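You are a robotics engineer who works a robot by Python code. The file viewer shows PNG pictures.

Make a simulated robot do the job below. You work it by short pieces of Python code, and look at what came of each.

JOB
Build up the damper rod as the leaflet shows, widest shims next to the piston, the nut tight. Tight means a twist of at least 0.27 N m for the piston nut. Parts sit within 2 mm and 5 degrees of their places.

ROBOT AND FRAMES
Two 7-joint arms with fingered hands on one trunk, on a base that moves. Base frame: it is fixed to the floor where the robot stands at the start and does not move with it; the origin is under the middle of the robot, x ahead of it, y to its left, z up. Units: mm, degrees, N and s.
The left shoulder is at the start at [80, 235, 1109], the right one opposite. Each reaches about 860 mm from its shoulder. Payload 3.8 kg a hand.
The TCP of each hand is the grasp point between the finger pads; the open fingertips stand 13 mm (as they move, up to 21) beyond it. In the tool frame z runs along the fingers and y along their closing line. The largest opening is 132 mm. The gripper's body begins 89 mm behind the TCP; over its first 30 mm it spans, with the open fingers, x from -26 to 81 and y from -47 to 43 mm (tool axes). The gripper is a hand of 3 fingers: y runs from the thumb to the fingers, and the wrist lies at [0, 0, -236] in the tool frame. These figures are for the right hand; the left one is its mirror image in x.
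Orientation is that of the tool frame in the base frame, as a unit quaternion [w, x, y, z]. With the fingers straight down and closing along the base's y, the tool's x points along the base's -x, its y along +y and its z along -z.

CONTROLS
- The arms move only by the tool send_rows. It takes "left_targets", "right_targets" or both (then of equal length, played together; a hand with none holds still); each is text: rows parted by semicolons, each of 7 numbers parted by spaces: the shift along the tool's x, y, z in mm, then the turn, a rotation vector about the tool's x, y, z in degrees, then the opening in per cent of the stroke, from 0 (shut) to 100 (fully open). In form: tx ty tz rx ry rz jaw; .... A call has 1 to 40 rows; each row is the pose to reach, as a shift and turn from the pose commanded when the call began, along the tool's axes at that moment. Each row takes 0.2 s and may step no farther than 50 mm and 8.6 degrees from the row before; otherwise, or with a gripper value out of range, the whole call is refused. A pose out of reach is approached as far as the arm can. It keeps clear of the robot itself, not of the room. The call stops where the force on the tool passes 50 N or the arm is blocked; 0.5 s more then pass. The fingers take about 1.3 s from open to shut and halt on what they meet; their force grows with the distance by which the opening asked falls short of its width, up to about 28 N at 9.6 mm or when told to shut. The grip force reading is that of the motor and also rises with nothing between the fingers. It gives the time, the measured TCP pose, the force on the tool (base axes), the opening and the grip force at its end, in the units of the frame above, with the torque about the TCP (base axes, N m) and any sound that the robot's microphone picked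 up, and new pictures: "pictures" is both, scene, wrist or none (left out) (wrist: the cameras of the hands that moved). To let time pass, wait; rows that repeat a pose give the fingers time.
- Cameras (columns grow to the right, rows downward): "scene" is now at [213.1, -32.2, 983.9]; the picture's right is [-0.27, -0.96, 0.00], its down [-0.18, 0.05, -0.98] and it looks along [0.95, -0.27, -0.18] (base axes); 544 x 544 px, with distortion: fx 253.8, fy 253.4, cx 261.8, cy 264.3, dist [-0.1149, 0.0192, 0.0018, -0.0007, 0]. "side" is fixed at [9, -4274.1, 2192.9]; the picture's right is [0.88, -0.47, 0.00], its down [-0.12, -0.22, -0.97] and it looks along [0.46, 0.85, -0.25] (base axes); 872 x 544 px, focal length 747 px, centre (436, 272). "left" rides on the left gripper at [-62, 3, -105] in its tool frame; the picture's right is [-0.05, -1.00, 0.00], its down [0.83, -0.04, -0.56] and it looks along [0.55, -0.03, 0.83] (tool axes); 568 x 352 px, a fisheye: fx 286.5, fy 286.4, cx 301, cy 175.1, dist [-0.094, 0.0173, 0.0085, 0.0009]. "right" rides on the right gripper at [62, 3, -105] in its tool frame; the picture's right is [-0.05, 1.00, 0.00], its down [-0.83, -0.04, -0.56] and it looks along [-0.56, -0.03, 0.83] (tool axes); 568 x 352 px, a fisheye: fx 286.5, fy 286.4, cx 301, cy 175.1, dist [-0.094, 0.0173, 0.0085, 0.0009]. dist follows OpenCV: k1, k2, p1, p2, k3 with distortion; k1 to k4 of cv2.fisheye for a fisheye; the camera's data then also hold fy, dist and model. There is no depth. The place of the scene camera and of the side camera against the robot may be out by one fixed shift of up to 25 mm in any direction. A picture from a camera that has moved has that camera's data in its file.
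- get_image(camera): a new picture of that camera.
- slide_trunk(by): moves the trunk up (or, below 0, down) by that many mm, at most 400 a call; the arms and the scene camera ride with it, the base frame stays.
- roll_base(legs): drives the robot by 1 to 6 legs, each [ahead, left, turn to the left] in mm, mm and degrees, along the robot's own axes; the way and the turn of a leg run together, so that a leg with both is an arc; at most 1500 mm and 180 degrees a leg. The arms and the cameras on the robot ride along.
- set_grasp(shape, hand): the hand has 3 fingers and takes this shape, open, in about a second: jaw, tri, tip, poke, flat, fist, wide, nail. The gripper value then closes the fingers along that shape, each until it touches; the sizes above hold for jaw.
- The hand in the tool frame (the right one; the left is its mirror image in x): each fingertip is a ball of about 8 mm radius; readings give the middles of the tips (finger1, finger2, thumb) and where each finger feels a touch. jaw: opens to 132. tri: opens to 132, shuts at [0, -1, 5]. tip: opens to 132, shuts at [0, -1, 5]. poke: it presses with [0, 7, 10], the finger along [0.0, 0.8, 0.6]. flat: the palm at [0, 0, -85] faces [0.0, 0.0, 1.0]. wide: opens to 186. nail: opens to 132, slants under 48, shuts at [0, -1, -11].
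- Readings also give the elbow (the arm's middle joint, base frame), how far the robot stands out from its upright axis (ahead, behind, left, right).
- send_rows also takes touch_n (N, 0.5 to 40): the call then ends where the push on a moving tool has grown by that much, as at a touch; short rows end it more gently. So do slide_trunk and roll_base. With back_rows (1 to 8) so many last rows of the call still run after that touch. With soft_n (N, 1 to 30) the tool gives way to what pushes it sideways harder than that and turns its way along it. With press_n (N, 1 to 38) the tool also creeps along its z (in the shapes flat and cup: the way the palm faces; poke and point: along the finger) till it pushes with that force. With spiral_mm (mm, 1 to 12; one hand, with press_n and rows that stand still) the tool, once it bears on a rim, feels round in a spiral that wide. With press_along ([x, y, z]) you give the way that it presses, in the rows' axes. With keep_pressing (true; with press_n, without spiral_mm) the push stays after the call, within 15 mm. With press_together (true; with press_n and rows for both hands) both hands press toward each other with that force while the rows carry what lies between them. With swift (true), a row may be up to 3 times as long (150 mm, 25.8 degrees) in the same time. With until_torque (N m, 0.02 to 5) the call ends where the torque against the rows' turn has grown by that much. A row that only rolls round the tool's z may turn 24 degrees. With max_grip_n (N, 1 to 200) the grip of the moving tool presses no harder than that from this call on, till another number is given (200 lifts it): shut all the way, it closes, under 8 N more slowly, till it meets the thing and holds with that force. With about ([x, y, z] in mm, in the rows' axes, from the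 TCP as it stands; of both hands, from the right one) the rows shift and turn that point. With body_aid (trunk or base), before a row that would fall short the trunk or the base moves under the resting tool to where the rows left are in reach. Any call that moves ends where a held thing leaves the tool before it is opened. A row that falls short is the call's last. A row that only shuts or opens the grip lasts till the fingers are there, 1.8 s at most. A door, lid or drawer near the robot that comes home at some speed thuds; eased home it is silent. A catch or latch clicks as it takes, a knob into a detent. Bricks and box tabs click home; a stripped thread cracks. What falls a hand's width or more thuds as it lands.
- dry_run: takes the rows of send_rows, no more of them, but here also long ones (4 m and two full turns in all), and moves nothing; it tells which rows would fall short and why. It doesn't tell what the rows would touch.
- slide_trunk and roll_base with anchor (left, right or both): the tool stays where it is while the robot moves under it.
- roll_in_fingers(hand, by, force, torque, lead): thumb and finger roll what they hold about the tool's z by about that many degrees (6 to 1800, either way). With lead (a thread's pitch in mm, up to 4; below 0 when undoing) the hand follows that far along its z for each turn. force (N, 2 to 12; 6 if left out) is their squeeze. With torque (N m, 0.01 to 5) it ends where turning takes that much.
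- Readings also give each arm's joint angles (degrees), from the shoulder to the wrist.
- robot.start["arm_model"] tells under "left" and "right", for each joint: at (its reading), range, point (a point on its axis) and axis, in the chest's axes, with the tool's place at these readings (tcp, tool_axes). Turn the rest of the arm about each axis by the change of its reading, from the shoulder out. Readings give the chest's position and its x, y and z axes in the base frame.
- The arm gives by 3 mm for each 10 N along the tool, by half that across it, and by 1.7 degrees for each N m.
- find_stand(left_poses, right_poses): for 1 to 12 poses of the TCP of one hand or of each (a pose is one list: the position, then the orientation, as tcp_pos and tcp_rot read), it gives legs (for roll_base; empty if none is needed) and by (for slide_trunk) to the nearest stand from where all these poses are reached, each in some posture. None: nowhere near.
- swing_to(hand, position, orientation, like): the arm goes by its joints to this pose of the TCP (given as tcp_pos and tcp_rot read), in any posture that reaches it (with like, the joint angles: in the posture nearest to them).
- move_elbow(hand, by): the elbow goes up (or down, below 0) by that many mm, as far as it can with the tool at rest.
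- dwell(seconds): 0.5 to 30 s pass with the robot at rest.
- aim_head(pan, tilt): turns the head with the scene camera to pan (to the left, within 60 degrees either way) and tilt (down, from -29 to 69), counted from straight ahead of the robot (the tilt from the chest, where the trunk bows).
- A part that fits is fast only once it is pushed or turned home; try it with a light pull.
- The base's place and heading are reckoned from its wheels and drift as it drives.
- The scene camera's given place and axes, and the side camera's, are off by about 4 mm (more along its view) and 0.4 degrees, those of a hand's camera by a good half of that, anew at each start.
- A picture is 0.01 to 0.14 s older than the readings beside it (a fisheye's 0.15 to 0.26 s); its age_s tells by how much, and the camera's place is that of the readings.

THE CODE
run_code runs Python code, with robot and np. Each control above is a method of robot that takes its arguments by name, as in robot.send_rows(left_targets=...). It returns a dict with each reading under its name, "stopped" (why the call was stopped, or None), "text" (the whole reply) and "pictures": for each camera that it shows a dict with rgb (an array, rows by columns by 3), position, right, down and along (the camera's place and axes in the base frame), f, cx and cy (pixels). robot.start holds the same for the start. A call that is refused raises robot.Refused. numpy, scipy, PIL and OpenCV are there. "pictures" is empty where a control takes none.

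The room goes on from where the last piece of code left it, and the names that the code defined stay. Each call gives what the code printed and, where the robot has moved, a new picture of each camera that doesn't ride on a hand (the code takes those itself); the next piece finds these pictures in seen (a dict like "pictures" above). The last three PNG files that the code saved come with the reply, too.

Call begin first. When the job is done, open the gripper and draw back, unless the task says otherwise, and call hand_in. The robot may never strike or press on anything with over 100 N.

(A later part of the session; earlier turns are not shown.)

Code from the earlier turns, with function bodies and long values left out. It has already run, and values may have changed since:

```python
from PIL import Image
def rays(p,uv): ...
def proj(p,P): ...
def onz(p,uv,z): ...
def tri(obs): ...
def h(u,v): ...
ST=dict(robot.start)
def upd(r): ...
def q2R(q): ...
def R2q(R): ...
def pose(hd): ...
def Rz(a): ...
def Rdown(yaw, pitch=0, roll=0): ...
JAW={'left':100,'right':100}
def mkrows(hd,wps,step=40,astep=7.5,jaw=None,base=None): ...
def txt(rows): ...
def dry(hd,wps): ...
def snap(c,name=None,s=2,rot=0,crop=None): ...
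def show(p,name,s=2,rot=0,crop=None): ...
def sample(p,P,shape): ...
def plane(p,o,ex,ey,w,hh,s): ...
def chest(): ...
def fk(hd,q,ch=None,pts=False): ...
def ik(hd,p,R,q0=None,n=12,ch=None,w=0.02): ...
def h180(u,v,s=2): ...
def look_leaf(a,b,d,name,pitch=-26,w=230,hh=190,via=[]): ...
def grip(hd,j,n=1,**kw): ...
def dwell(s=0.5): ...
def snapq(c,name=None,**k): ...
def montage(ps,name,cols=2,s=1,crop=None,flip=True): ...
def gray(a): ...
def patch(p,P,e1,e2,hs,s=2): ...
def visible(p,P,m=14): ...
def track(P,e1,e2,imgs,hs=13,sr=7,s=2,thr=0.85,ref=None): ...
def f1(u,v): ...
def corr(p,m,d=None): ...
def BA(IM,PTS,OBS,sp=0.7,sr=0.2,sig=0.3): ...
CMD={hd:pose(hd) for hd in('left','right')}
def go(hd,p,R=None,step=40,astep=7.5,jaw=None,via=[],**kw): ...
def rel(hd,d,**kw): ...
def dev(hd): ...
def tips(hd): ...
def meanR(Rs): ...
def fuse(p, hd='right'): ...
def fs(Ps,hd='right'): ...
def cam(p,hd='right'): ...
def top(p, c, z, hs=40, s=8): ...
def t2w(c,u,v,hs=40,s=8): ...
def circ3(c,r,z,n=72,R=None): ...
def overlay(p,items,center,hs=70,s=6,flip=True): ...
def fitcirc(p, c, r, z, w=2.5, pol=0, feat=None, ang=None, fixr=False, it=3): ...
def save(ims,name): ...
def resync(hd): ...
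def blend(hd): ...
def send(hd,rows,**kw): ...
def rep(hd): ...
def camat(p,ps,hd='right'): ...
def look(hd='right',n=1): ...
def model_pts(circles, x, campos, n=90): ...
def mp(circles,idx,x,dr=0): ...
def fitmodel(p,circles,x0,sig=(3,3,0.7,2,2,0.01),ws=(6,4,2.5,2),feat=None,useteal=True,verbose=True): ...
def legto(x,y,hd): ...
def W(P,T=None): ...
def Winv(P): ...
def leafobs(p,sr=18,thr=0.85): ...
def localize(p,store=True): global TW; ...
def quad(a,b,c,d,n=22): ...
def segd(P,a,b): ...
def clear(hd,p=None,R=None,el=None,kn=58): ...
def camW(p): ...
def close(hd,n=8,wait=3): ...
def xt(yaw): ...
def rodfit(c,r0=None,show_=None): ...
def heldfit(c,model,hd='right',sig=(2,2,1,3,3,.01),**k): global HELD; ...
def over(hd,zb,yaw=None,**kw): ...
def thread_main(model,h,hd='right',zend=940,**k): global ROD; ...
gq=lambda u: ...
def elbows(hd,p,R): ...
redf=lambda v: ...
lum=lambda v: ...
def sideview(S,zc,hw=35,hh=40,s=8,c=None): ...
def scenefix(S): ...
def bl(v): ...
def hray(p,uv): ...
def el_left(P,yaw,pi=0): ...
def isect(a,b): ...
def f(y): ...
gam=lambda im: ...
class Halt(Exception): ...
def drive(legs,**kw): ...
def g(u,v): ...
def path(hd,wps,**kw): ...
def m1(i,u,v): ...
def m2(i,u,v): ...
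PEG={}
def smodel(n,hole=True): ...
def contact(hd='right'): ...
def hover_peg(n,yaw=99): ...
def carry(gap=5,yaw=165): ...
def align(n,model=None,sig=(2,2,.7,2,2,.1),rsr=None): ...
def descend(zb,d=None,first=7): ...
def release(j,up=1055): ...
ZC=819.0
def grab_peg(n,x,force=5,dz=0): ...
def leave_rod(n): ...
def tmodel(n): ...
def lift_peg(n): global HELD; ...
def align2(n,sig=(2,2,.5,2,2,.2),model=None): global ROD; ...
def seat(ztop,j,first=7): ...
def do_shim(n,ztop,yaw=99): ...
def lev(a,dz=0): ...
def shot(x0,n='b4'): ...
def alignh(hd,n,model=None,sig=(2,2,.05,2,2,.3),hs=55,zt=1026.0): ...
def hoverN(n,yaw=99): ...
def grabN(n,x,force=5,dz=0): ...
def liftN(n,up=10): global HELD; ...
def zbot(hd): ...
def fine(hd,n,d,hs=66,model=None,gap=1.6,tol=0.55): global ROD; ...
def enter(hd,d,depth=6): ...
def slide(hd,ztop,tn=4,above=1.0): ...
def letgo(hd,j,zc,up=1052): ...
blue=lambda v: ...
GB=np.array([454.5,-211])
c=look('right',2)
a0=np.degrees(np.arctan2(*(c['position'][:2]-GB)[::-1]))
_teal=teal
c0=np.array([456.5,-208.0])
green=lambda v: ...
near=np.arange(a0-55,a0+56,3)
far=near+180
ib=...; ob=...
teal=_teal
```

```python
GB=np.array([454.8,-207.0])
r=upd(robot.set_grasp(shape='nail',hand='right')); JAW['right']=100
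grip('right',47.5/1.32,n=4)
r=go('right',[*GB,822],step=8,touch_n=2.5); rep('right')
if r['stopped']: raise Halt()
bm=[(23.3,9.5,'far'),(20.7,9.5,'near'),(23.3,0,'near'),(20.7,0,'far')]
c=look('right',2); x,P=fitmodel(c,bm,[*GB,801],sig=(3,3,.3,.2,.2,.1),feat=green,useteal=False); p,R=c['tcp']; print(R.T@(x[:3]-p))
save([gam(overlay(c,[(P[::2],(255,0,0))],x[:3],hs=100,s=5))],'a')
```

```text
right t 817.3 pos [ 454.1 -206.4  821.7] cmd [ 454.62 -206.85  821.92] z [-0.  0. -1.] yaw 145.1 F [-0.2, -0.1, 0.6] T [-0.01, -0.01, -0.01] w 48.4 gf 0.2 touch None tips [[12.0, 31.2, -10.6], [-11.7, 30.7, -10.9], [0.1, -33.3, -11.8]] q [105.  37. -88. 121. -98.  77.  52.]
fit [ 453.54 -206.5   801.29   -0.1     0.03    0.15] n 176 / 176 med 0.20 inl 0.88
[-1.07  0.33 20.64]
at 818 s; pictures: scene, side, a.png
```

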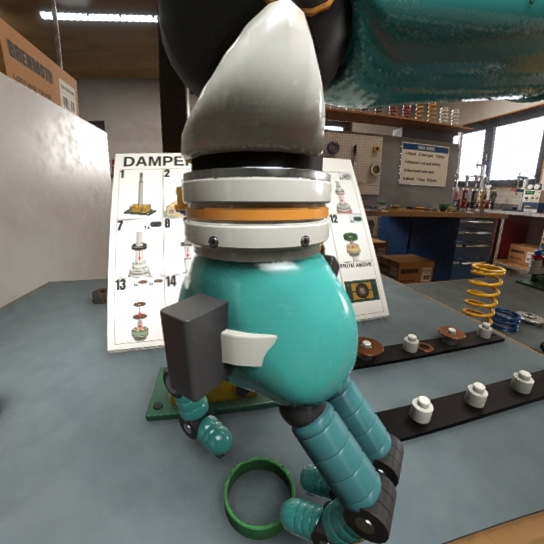

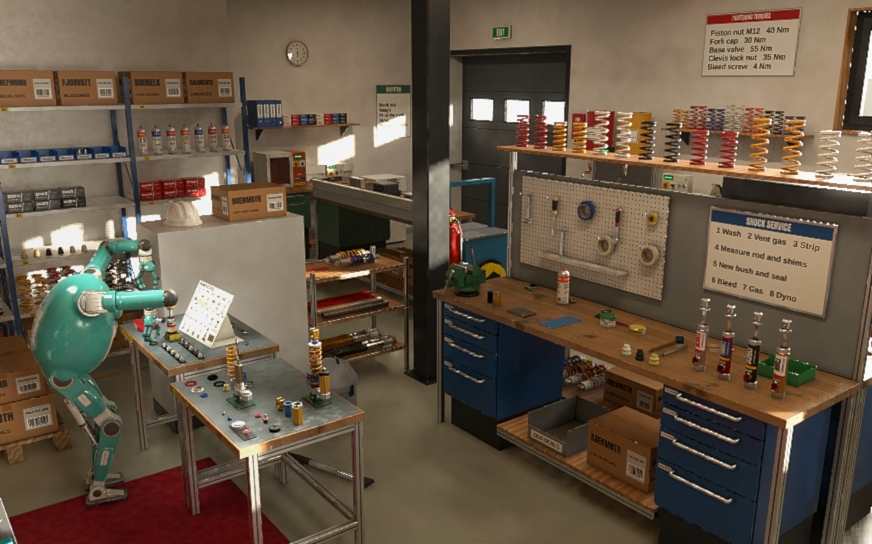

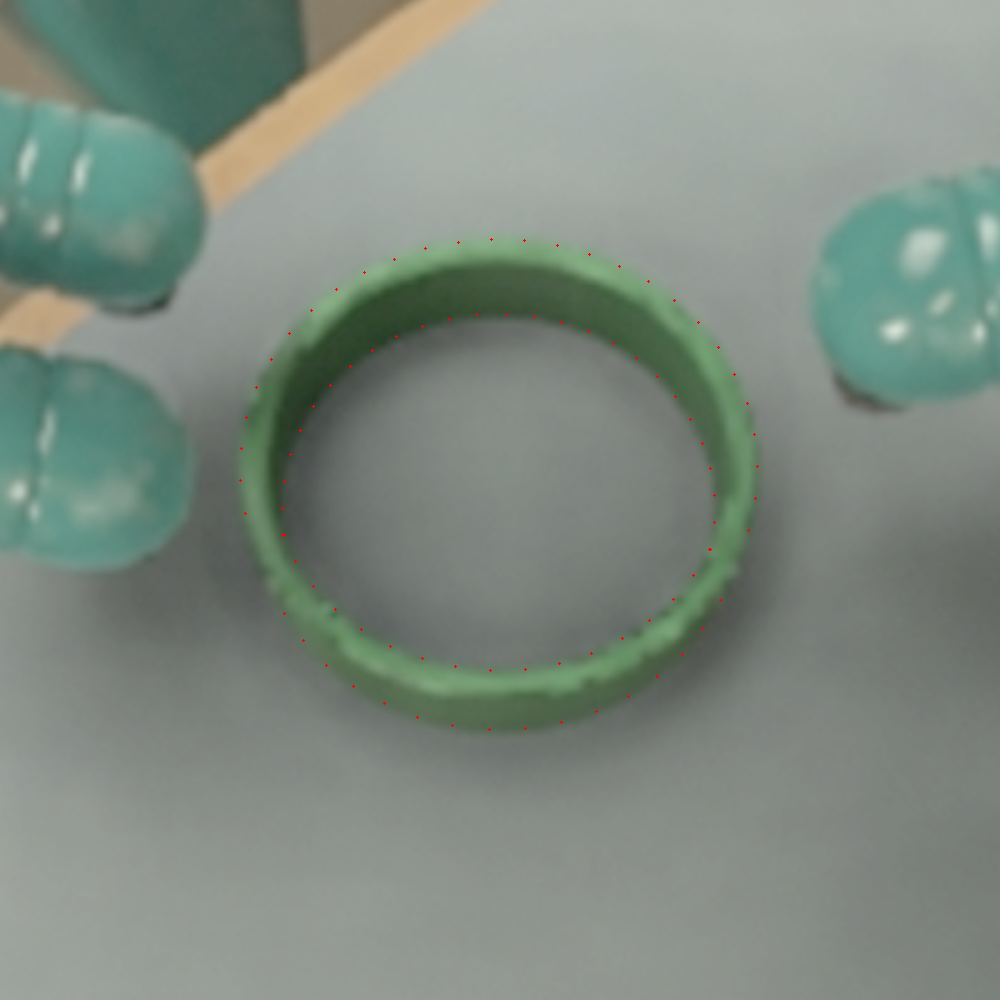

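```python
r=go('right',[453.9,-206.7,801.5],step=2.5,touch_n=2)
if r['stopped']: rep('right'); raise Halt()
j=JAW['right']
r=send('right',[[0,0,0,0,0,0,j]]*6,press_n=3); rep('right')
if r['stopped']: raise Halt()
r=send('right',[[0,0,0,0,0,0,0]]*6,press_n=3,max_grip_n=5); rep('right')
if r['stopped']: raise Halt()
r=rel('right',[0,0,6],step=3); rep('right')
HELD=np.array([-0.5,0,-3.3]); ims=[]
for k in range(2):
    c=look('right',2); x,P=heldfit(c,bm,sig=(2,2,1.5,4,4,.05),feat=green,useteal=False); print(HELD,ST['right_touch'])
    ims.append(gam(overlay(c,[(P[::2],(255,0,0))],x[:3],hs=90,s=4)))
    if k==0: grip('right',0,n=20)
save(ims,'a')
```

```text
right t 821.6 pos [ 452.1 -206.5  797. ] cmd [ 452.1 -206.5  797. ] z [-0.  0. -1.] yaw 145.2 F [0.1, 0.0, 4.9] T [-0.08, 0.08, 0.02] w 48.7 gf 0.1 touch [[12.4, 26.8, -3.1], [-11.1, 27.5, -3.3], None] tips [[12.0, 31.2, -10.6], [-11.7, 30.7, -10.9], [0.1, -33.3, -11.8]] q [ 103.   35.  -90.  120. -101.   76.   52.]
right t 823.2 pos [ 451.9 -206.1  797.3] cmd [ 451.9 -206.1  797.3] z [ 0.  0. -1.] yaw 145.1 F [0.2, -0.8, 2.3] T [0.0, 0.03, -0.01] w 40.7 gf 5.4 touch [[10.4, 24.0, -8.0], [-9.9, 21.5, -8.5], [0.7, -23.3, -10.7]] tips [[12.2, 29.5, -11.6], [-12.3, 28.1, -10.8], [0.2, -29.7, -11.8]] q [ 103.   35.  -90.  120. -102.   76.   53.]
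right t 824.0 pos [ 452.  -206.   801.5] cmd [ 451.95 -206.05  802.4 ] z [ 0.  0. -1.] yaw 145.1 F [1.0, -0.5, -0.7] T [0.03, -0.02, 0.0] w 40.7 gf 5.1 touch [[9.0, 23.4, -11.1], [-9.1, 22.0, -11.5], [0.4, -21.9, -11.6]] tips [[12.2, 29.5, -11.6], [-12.3, 28.1, -10.8], [0.2, -29.7, -11.8]] q [ 103.   35.  -89.  120. -101.   76.   53.]
fit [ 452.29 -207.2   807.46   -0.37    0.83    0.  ] n 175 / 175 med 0.21 inl 0.87
[ 0.93  0.74 -5.06] [[9.2, 23.1, -10.7], [-8.4, 21.9, -10.9], [0.0, -21.9, -12.1]]
fit [ 452.35 -207.61  807.99    0.42   -1.5    -0.01] n 175 / 175 med 0.20 inl 0.81
[ 1.21  1.04 -5.59] [[8.7, 22.1, -11.2], [-8.7, 22.3, -10.9], [0.3, -22.4, -12.0]]
at 829 s; pictures: scene, side, a.png
```

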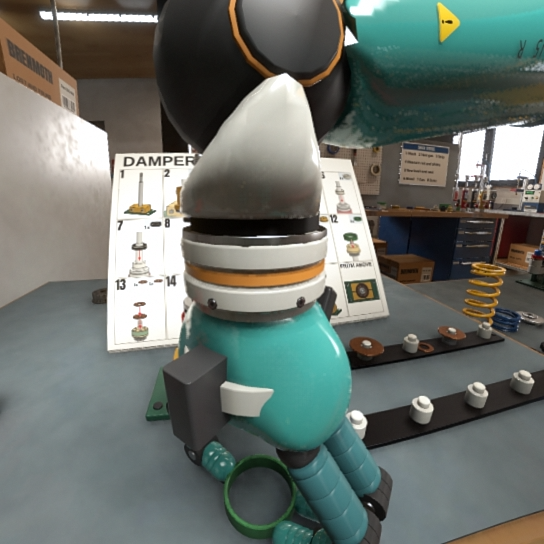

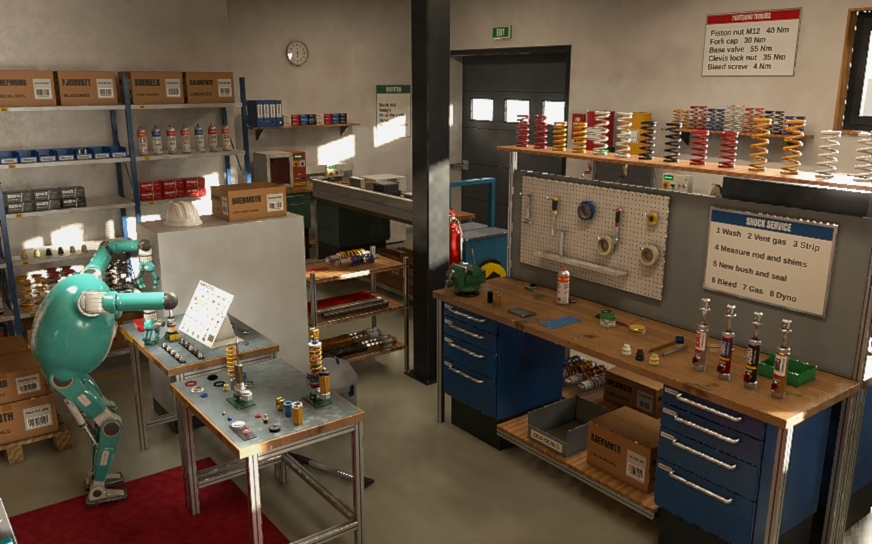

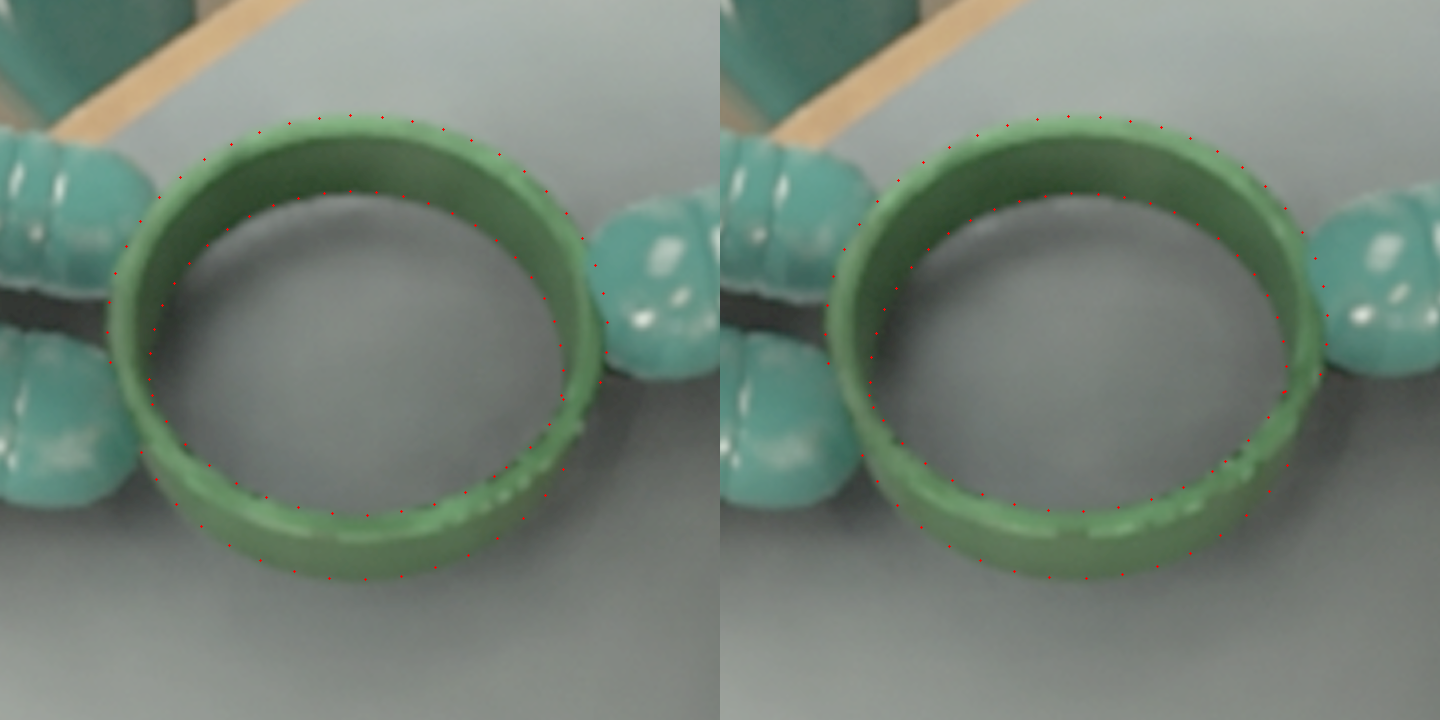

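```python
HELD=np.array([0,0.6,-3.7]); ROD=np.array([561.5,-161.2])
r=rel('right',[0,0,40],step=8)
path('right',[([475,-280,930],Rdown(150)),([520,-260,1040],Rdown(165))],step=18)
r=over('right',1042,step=15); r=over('right',1005,step=4,touch_n=2); rep('right')
c=look('right',2); S=snap('scene')
x,P=heldfit(c,bm,sig=(2,2,.05,3,3,.3),feat=green,useteal=False); print(HELD)
rr,P2=fitmodel(c,[(4.55,0,'all')],[*ROD,1025.8],sig=(3,3,.01,.01,.01,.08),ws=(4,3,2,1.5),useteal=False,feat=lum)
save([overlay(c,[(P[::2],(255,0,0)),(P2[::3],(255,0,0)),(circ3(rr,20.5,999.5,60),(0,0,255))],x[:3],hs=85,s=5),sideview(S,1000,35,30,10)[0]],'a')
```

```text
right t 838.8 pos [ 562.7 -161.1 1003.1] cmd [ 562.   -160.77 1001.9 ] z [-0.    0.01 -1.  ] yaw 164.9 F [0.5, -0.3, 0.2] T [0.01, -0.03, 0.05] w 40.6 gf 4.2 touch [[8.2, 23.0, -10.6], [-8.8, 21.7, -11.0], [-0.4, -22.5, -12.6]] tips [[12.2, 29.5, -11.6], [-12.3, 28.1, -10.8], [-0.2, -29.2, -12.4]] q [121.  34. -75.  93. -76.  92.  10.]
fit [ 561.86 -161.85 1005.61    0.15    0.22    0.52] n 176 / 176 med 0.31 inl 0.65
[ 0.14  1.07 -3.71]
fit [ 561.08 -160.84 1025.8     0.      0.      0.09] n 90 / 90 med 0.13 inl 0.98
at 839 s; pictures: scene, side, a.png
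```

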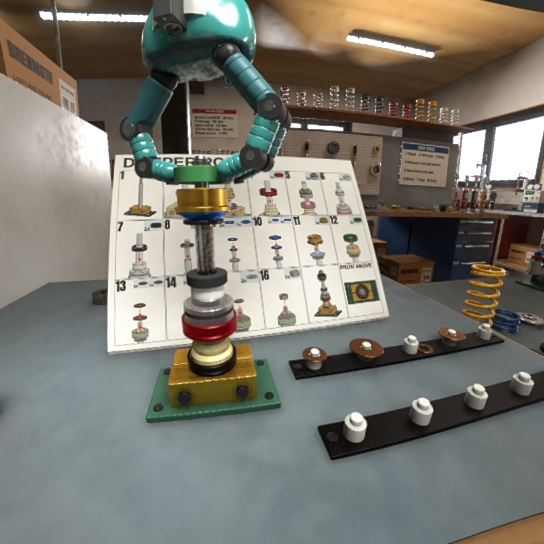

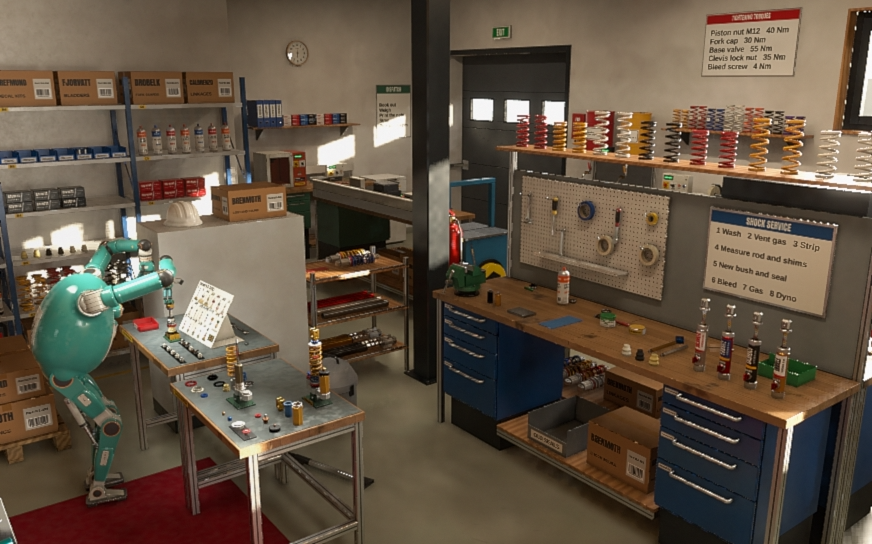

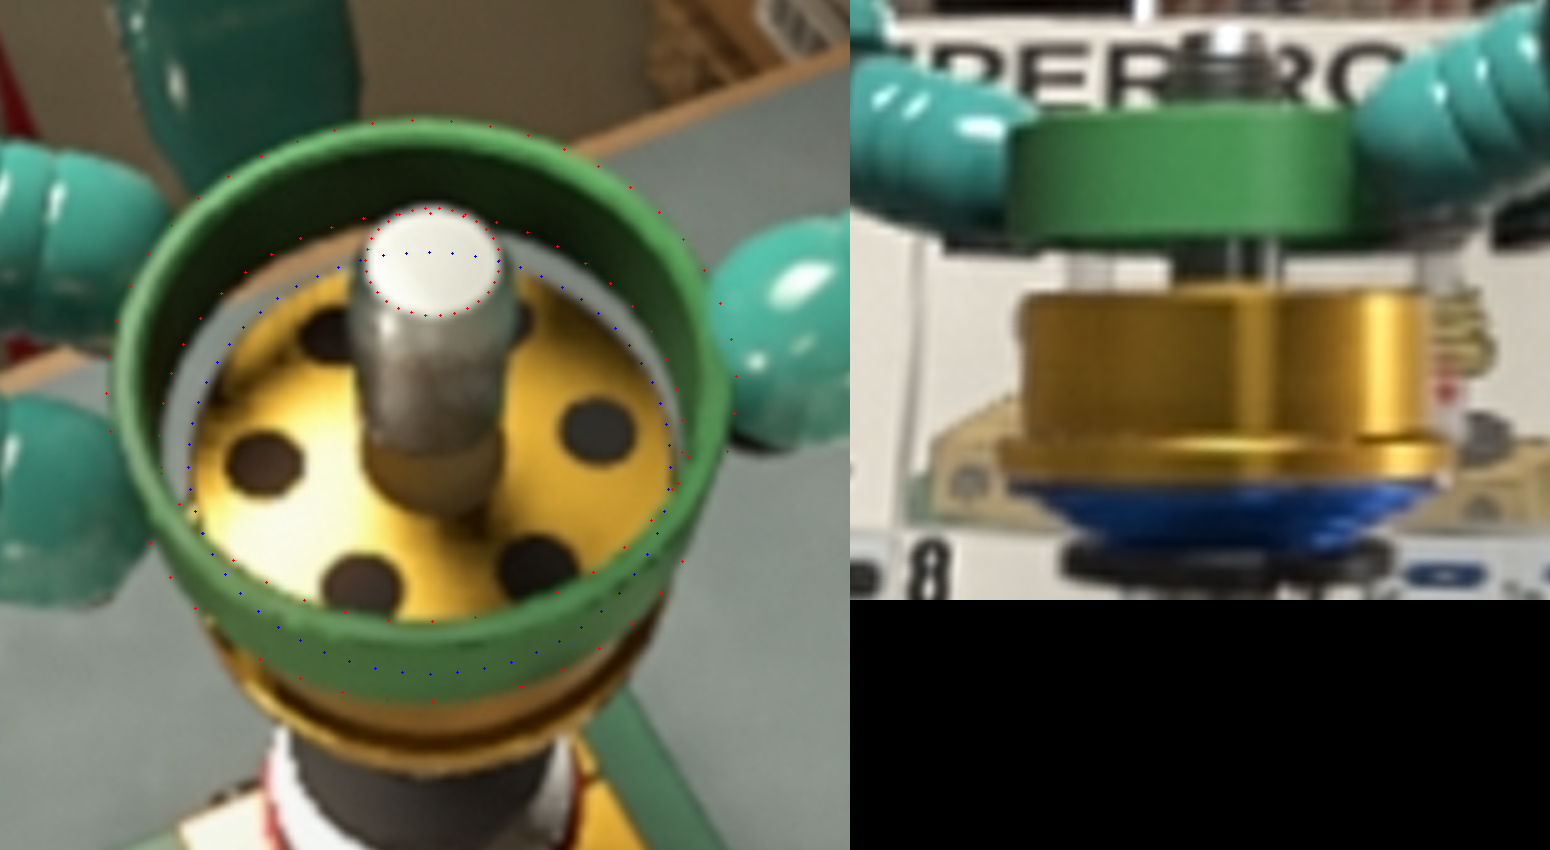

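```python
r=rel('right',[-0.3,1.0,-3.5],step=0.8,touch_n=1.5); rep('right')
gold=lambda v:200*np.log((v[...,0]+8)/(v[...,2]+8))
bm=[(23.1,11.7,'far'),(20.5,11.7,'near'),(23.1,0.2,'near'),(20.5,0.2,'far')]
def bandalign(ztop=1000.3):
    c=look('right',3); S=snap('scene')
    x,P=heldfit(c,bm,sig=(2,2,.05,3,3,.2),feat=green,useteal=False,ws=(5,3,2,1.5)); print(HELD)
    rr,P2=fitmodel(c,[(4.55,0,'all')],[*ROD,1025.8],sig=(3,3,.01,.01,.01,.08),ws=(4,3,2,1.5),useteal=False,feat=lum)
    pt,P3=fitmodel(c,[(20,0,'far')],[*rr[:2],ztop],sig=(1.5,1.5,.01,.01,.01,.1),ws=(3,2,1.5),useteal=False,feat=lambda v:v[...,0])
    print('rod-band',rr[:2]-x[:2],'piston-band',pt[:2]-x[:2],'gap',x[2]-ztop)
    save([overlay(c,[(P[::2],(255,0,0)),(P2[::3],(255,0,0)),(P3,(0,0,255))],x[:3]+[0,0,4],hs=80,s=6),sideview(S,1000,35,30,10)[0]],'a')
bandalign()
```

```text
right t 840.6 pos [ 561.  -159.7  998.9] cmd [ 561.52 -159.75  998.53] z [-0.    0.01 -1.  ] yaw 164.9 F [-0.2, 0.6, -0.1] T [-0.02, 0.01, -0.01] w 40.6 gf 4.9 touch [[8.7, 23.0, -10.5], [-8.4, 22.0, -11.1], [0.1, -22.1, -12.3]] tips [[12.2, 29.5, -11.6], [-12.3, 28.1, -10.8], [-0.2, -29.2, -12.4]] q [121.  34. -75.  93. -76.  91.  10.]
fit [ 561.91 -160.68 1002.22    3.71    2.66    0.1 ] n 166 / 175 med 0.40 inl 0.61
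[ 0.61  0.77 -3.7 ]
fit [ 560.54 -160.69 1025.8     0.      0.      0.12] n 90 / 90 med 0.10 inl 1.00
fit [ 561.18 -160.75 1000.3     0.     -0.      0.01] n 46 / 54 med 0.25 inl 0.96
rod-band [-1.38 -0.02] piston-band [-0.73 -0.08] gap 1.9239711078863593
at 841 s; pictures: scene, side, a.png
```

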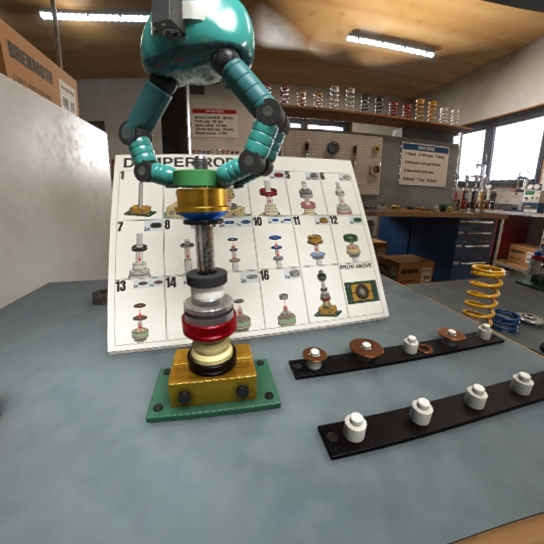

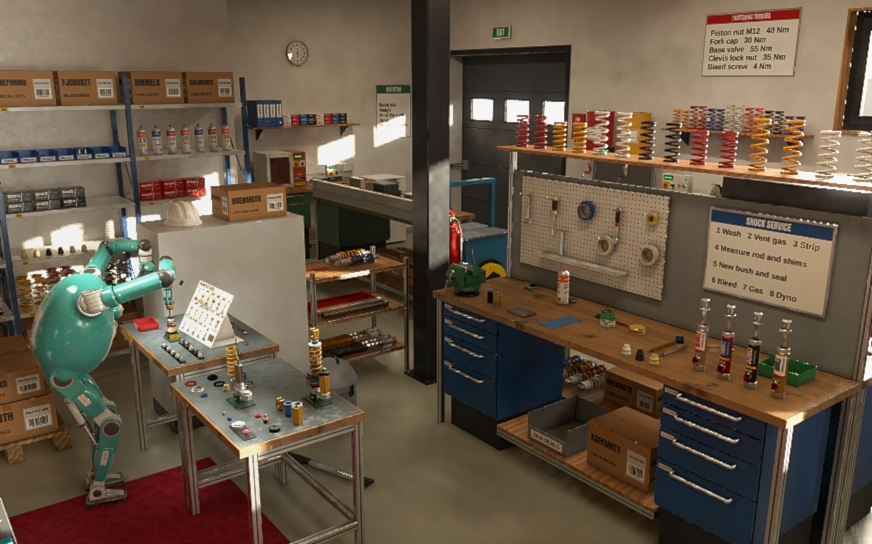

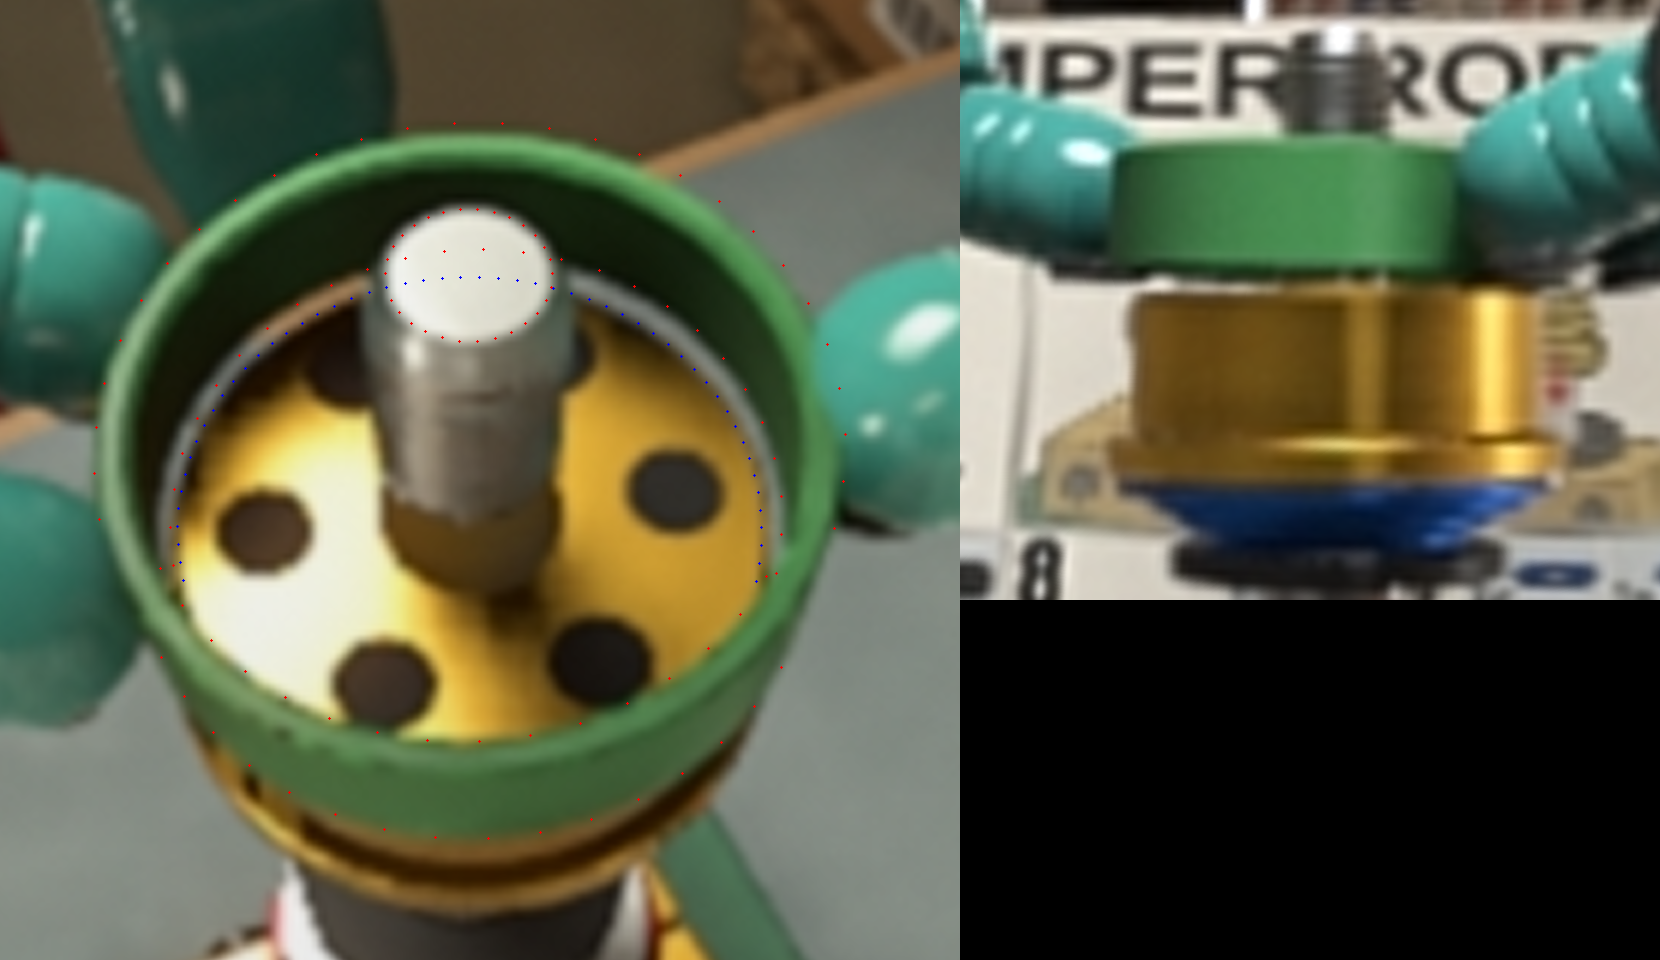

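```python
r=rel('right',[0.1,0,-6],step=0.6,touch_n=2); rep('right'); print(zbot('right'))
if not r['stopped']:
    r=rel('right',[0,0,-12.5],step=0.8,touch_n=2); rep('right'); print(zbot('right'))
c=look('right',1); S=snap('scene')
save([overlay(c,[],[*ROD,995],hs=80,s=4),sideview(S,995,35,30,10)[0]],'a')
```

```text
right t 843.8 pos [ 561.5 -159.8  991.8] cmd [ 561.6  -159.76  992.38] z [-0.    0.01 -1.  ] yaw 164.9 F [-0.6, 0.5, -0.4] T [-0.02, 0.03, 0.02] w 40.6 gf 4.8 touch [[9.0, 23.7, -10.5], [-9.1, 22.1, -10.8], [-0.5, -22.5, -12.3]] tips [[12.4, 29.1, -9.7], [-12.3, 28.1, -10.8], [0.2, -29.2, -12.6]] q [120.  34. -75.  93. -77.  91.  10.]
996.0785465545615
STOPPED: stopped in row 15 (right hand): the force on the tool changed by as much as was asked; the commanded pose now lies on the row's line, as far along as 
right t 847.3 pos [ 561.4 -159.9  984.4] cmd [ 561.4 -159.9  984.4] z [-0.  0. -1.] yaw 164.9 F [0.1, 0.7, 0.6] T [-0.03, -0.03, 0.01] w 40.4 gf 5.6 touch [[9.3, 22.8, -10.7], [-8.8, 22.8, -10.8], [0.3, -22.2, -11.9]] tips [[12.2, 28.9, -11.6], [-12.3, 28.1, -10.8], [-0.6, -28.6, -12.1]] q [120.  34. -76.  94. -77.  90.  10.]
988.0985757072416
at 848 s; pictures: scene, side, a.png
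```

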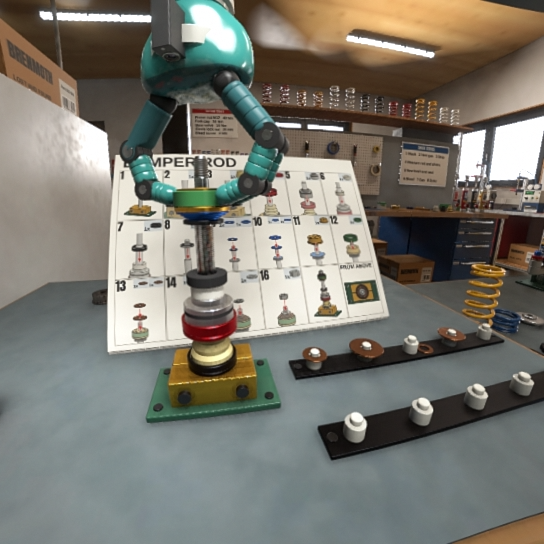

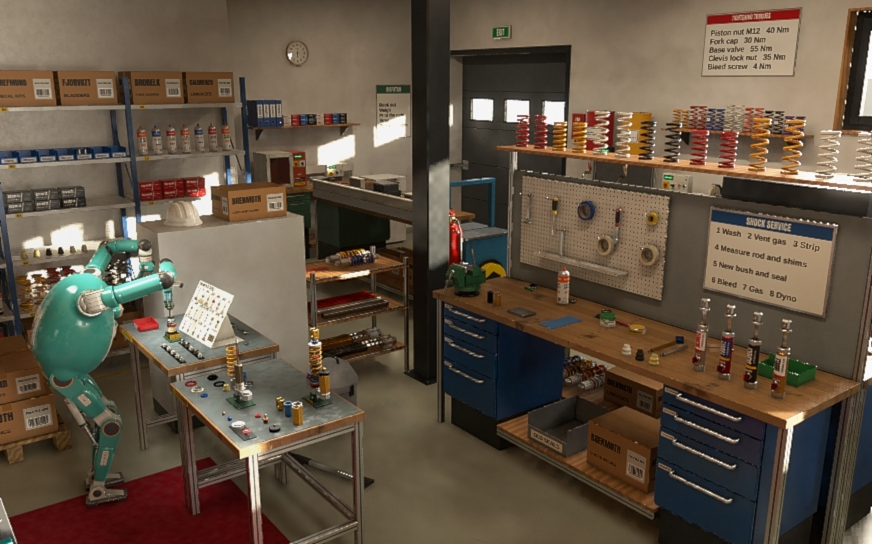

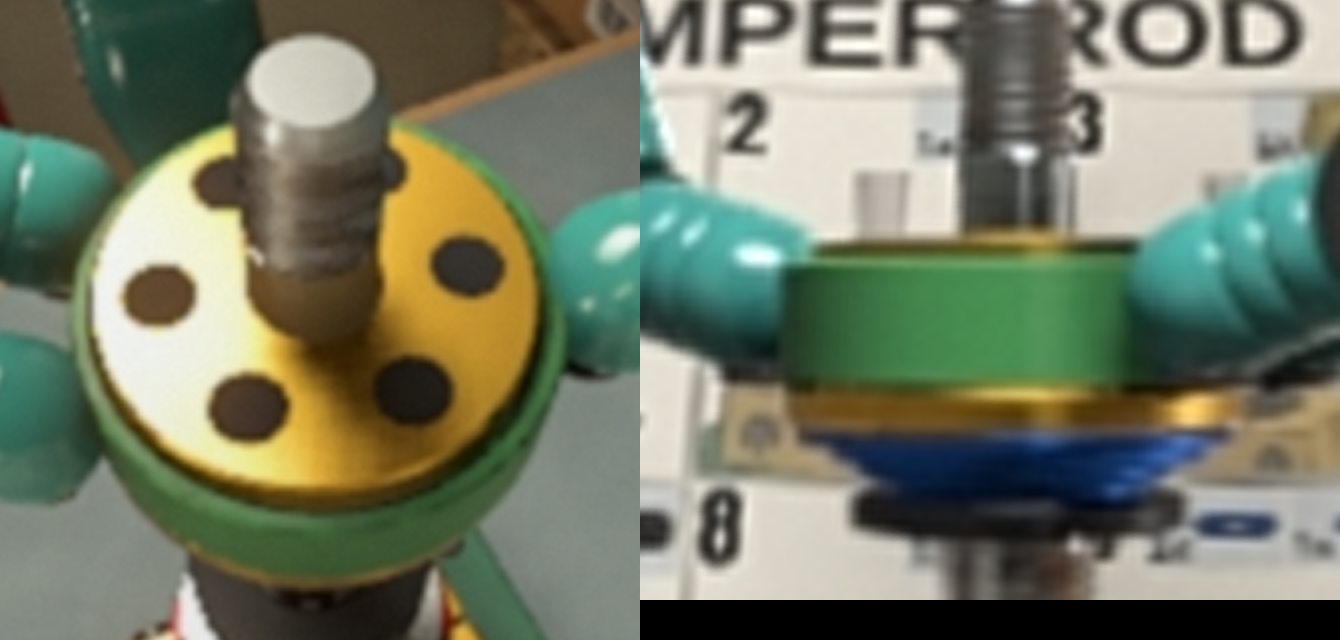

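```python
save(letgo('right',53/1.32,993),'a')
n='r2'
path('right',[([565,-262,1052],Rdown(135))],step=35)
for yaw in (99,):
    for z in (930,880,815):
        q,e=elbows('right',np.r_[PEG[n],z],Rdown(yaw))[0]; print(z,q.round(),clear('right',np.r_[PEG[n],z],Rdown(yaw),e,kn=62))
for nn in ('r4','r1','w2'):
    q,e=elbows('right',np.r_[PEG[nn],815],Rdown(99))[0]; print(nn,q.round(),clear('right',np.r_[PEG[nn],815],Rdown(99),e,kn=58))
```

```text
930 [116.  60. -89. 105. -78.  79.  58.] {'leaf': ('t2', 90)}
880 [111.  58. -90. 105. -83.  76.  60.] {'leaf': ('t2', 64)}
815 [103.  55. -90. 103. -91.  72.  61.] {'leaf': ('t2', 32)}
r4 [ 95.  70. -86. 100. -89.  72.  42.] {'leaf': ('t2', 47)}
r1 [106.  45. -92. 100. -90.  72.  67.] {'leaf': ('t2', 30), 'rod': ('box', 66)}
w2 [ 81.  89. -76. 117. -93.  70.  38.] {}
at 853 s; pictures: scene, side, a.png
```

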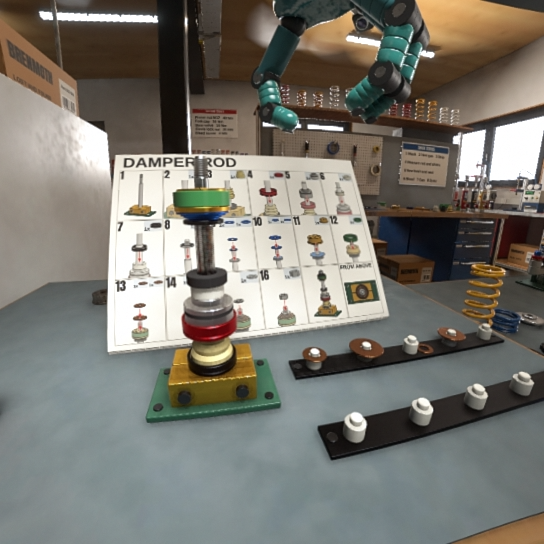

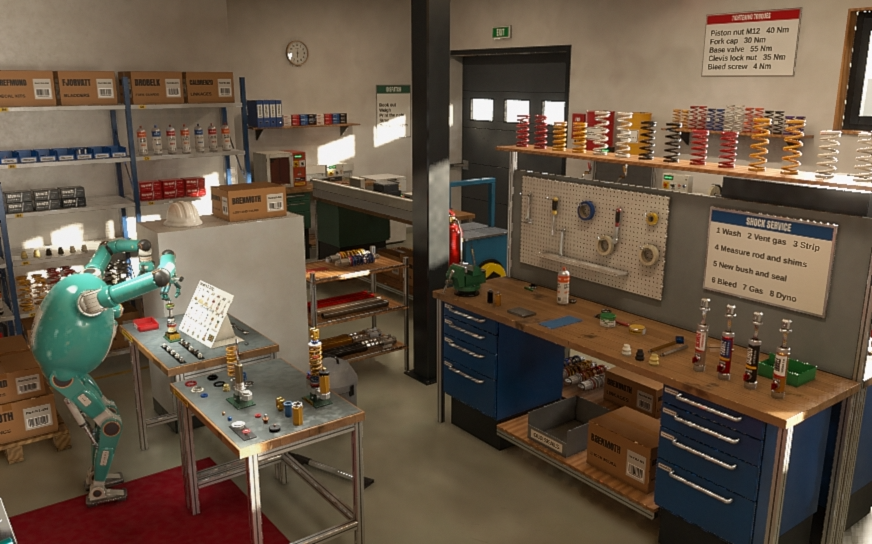

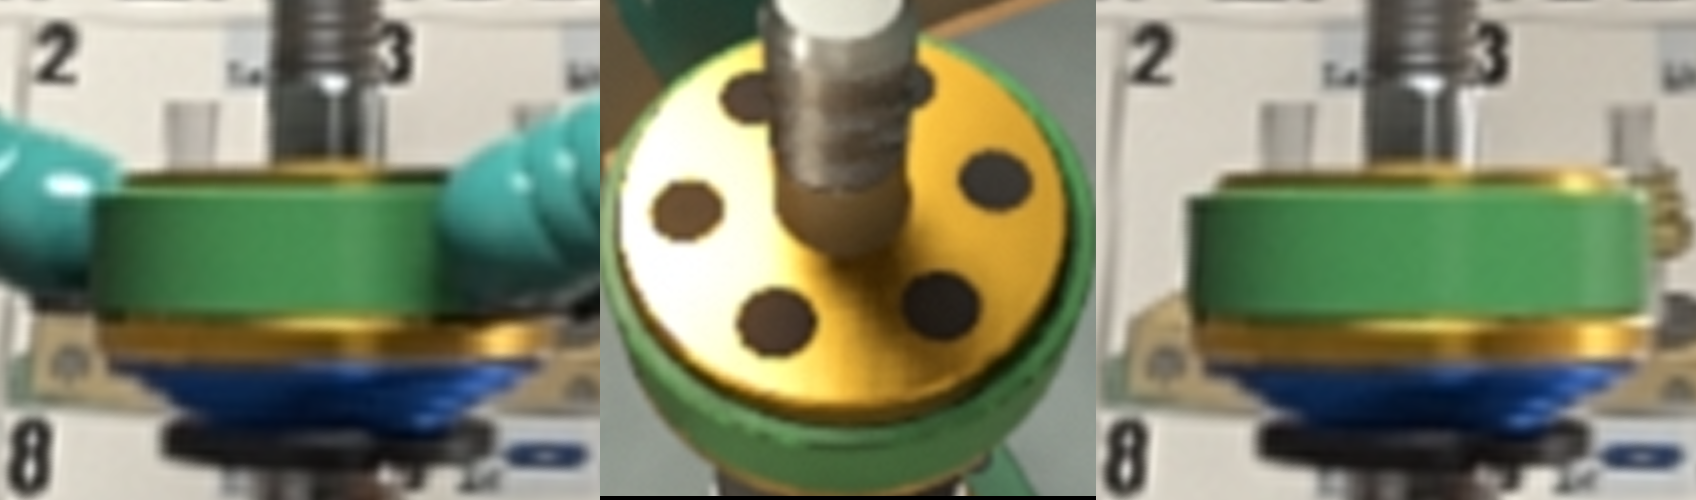

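```python
path('right',[([*PEG[n],930],Rdown(99))],step=30)
c,x,P=hoverN(n); i0=gam(overlay(c,[(P[::2],(0,255,0))],x[:3],hs=80,s=4))
if np.linalg.norm(x[:2]-PEG[n])>5: save([i0],'a'); raise Halt()
def lowerN(n,x,dz=0):
    p=np.r_[x[:2],ZC-3.8+dz]+0.5*CMD['right'][1][:,1]
    rr=go('right',p,step=3,touch_n=2); rep('right')
    if rr['stopped']: raise Halt()
    c=look('right',2); x,P=fitmodel(c,smodel(n,False),[*x[:2],ZC],sig=(3,3,.2,.3,.3,.3)); p,R=c['tcp']; h=R.T@(x[:3]-p); print('in tool',h)
    return x,h,gam(overlay(c,[(P[::2],(0,255,0))],x[:3],hs=80,s=4))
x,h_,i1=lowerN(n,x); save([i0,i1],'a')
```

```text
fit [ 603.96 -335.48  818.99    0.2     0.04   -0.08] n 88 / 88 med 0.24 inl 0.86
right t 858.6 pos [ 603.3 -335.1  816.7] cmd [ 603.43 -335.47  815.5 ] z [ 0.01 -0.   -1.  ] yaw 99.0 F [1.3, -0.3, -1.1] T [0.0, -0.03, 0.0] w 48.5 gf 0.2 touch None tips [[12.2, 31.6, -10.9], [-11.9, 31.1, -11.4], [-0.4, -32.4, -11.5]] q [102.  55. -88. 104. -92.  73.  62.]
fit [ 605.17 -336.48  818.99    0.09    0.1    -0.11] n 87 / 87 med 0.19 inl 0.85
in tool [ 1.28 -1.57 -3.48]
at 859 s; pictures: scene, side, a.png
```

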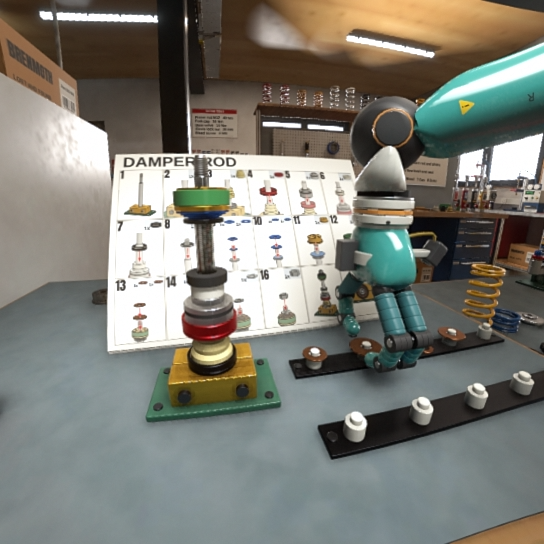

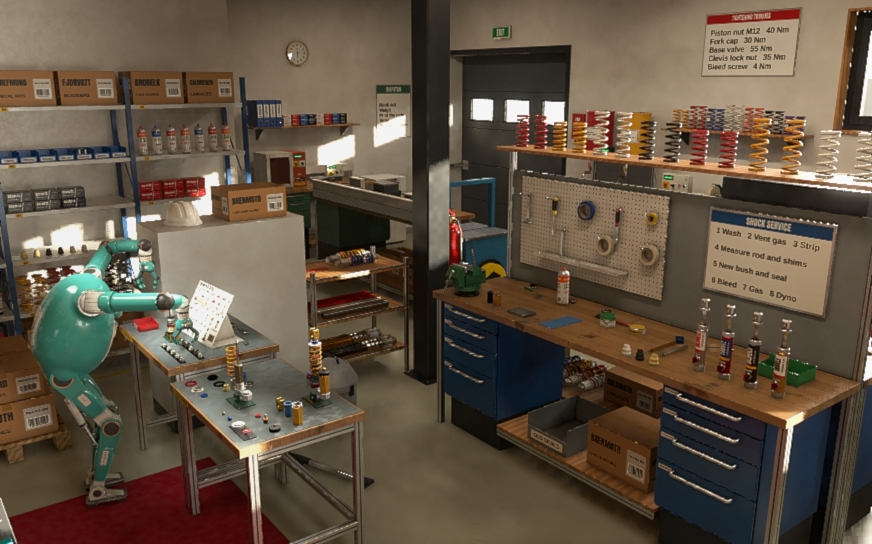

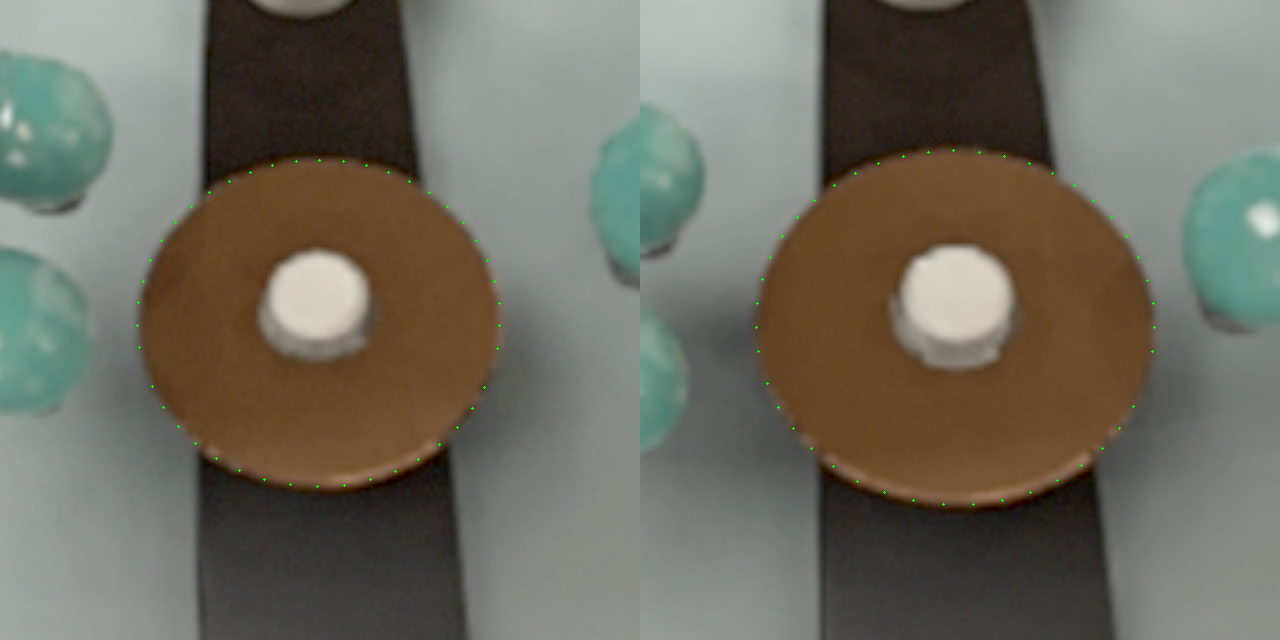

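```python
def measN(n,x):
    c=look('right',3); x,P=fitmodel(c,smodel(n,False),x[:3],sig=(3,3,3,.3,.3,.01)); p,R=c['tcp']; h=R.T@(x[:3]-p); print('in tool',h)
    return x,h,gam(overlay(c,[(P[::2],(0,255,0))],x[:3],hs=80,s=4))
def trimN(n,x,tgt=(-0.7,-0.5,-3.7)):
    for k in range(4):
        x,h,im=measN(n,x); e=h-np.array(tgt)
        if abs(e[:2]).max()<0.9 and -0.7<e[2]<0.45: return x,im
        if abs(e).max()>3.5: save([im],'a'); raise Halt('odd')
        r=rel('right',CMD['right'][1]@e*0.75,touch_n=2)
    return x,im
def pickN(n,x):
    close('right',5,wait=4); T=ST['right_touch']
    if not(T and all(t is not None for t in T)): save([gam(overlay(look(),[],x[:3],hs=70,s=5))],'a'); raise Halt('grip')
    x,i0=liftN(n)
    grip('right',0,n=10); c=look('right',2); x2,P=heldfit(c,smodel(n),sig=(2,2,2,5,5,.02)); print('HELD',HELD,ST['right_touch'])
    return x2,[i0,gam(overlay(c,[(P[::2],(0,255,0))],x2[:3],hs=70,s=5))]
x,im=trimN(n,x)
x,ims=pickN(n,x); save([im]+ims,'a')
```

```text
fit [ 605.06 -336.17  818.51    0.07    0.1    -0.  ] n 87 / 87 med 0.21 inl 0.86
in tool [ 0.95 -1.51 -3.01]
fit [ 604.17 -335.55  818.43    0.12    0.07   -0.  ] n 88 / 88 med 0.24 inl 0.86
in tool [-0.95 -0.01 -3.3 ]
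right t 863.1 pos [ 604.1 -336.   816. ] cmd [ 604.33 -336.49  815.13] z [ 0.01 -0.   -1.  ] yaw 98.9 F [-0.2, 0.1, -0.1] T [0.0, -0.02, 0.0] w 29.9 gf 5.0 touch [[7.6, 17.6, -5.7], [-7.3, 17.6, -4.5], [-0.1, -20.1, -4.3]] tips [[11.9, 21.6, -12.0], [-12.2, 22.0, -10.4], [-0.1, -25.9, -11.9]] q [102.  55. -88. 103. -92.  73.  61.]
fit [ 604.42 -335.08  827.64    2.14    1.47    0.  ] n 159 / 174 med 0.17 inl 0.87
HELD [-1.23 -0.06 -2.48] [[7.4, 18.2, -4.7], [-7.8, 18.2, -4.6], [-0.1, -20.0, -3.6]] [[11.9, 21.6, -12.0], [-12.2, 22.0, -10.4], [-0.1, -25.9, -11.9]] 29.9
fit [ 604.42 -335.07  827.6     2.11    1.56    0.  ] n 159 / 174 med 0.15 inl 0.87
HELD [-1.24 -0.07 -2.44] [[8.2, 18.2, -5.5], [-8.0, 18.0, -5.4], [-0.1, -20.0, -4.3]]
at 867 s; pictures: scene, side
```

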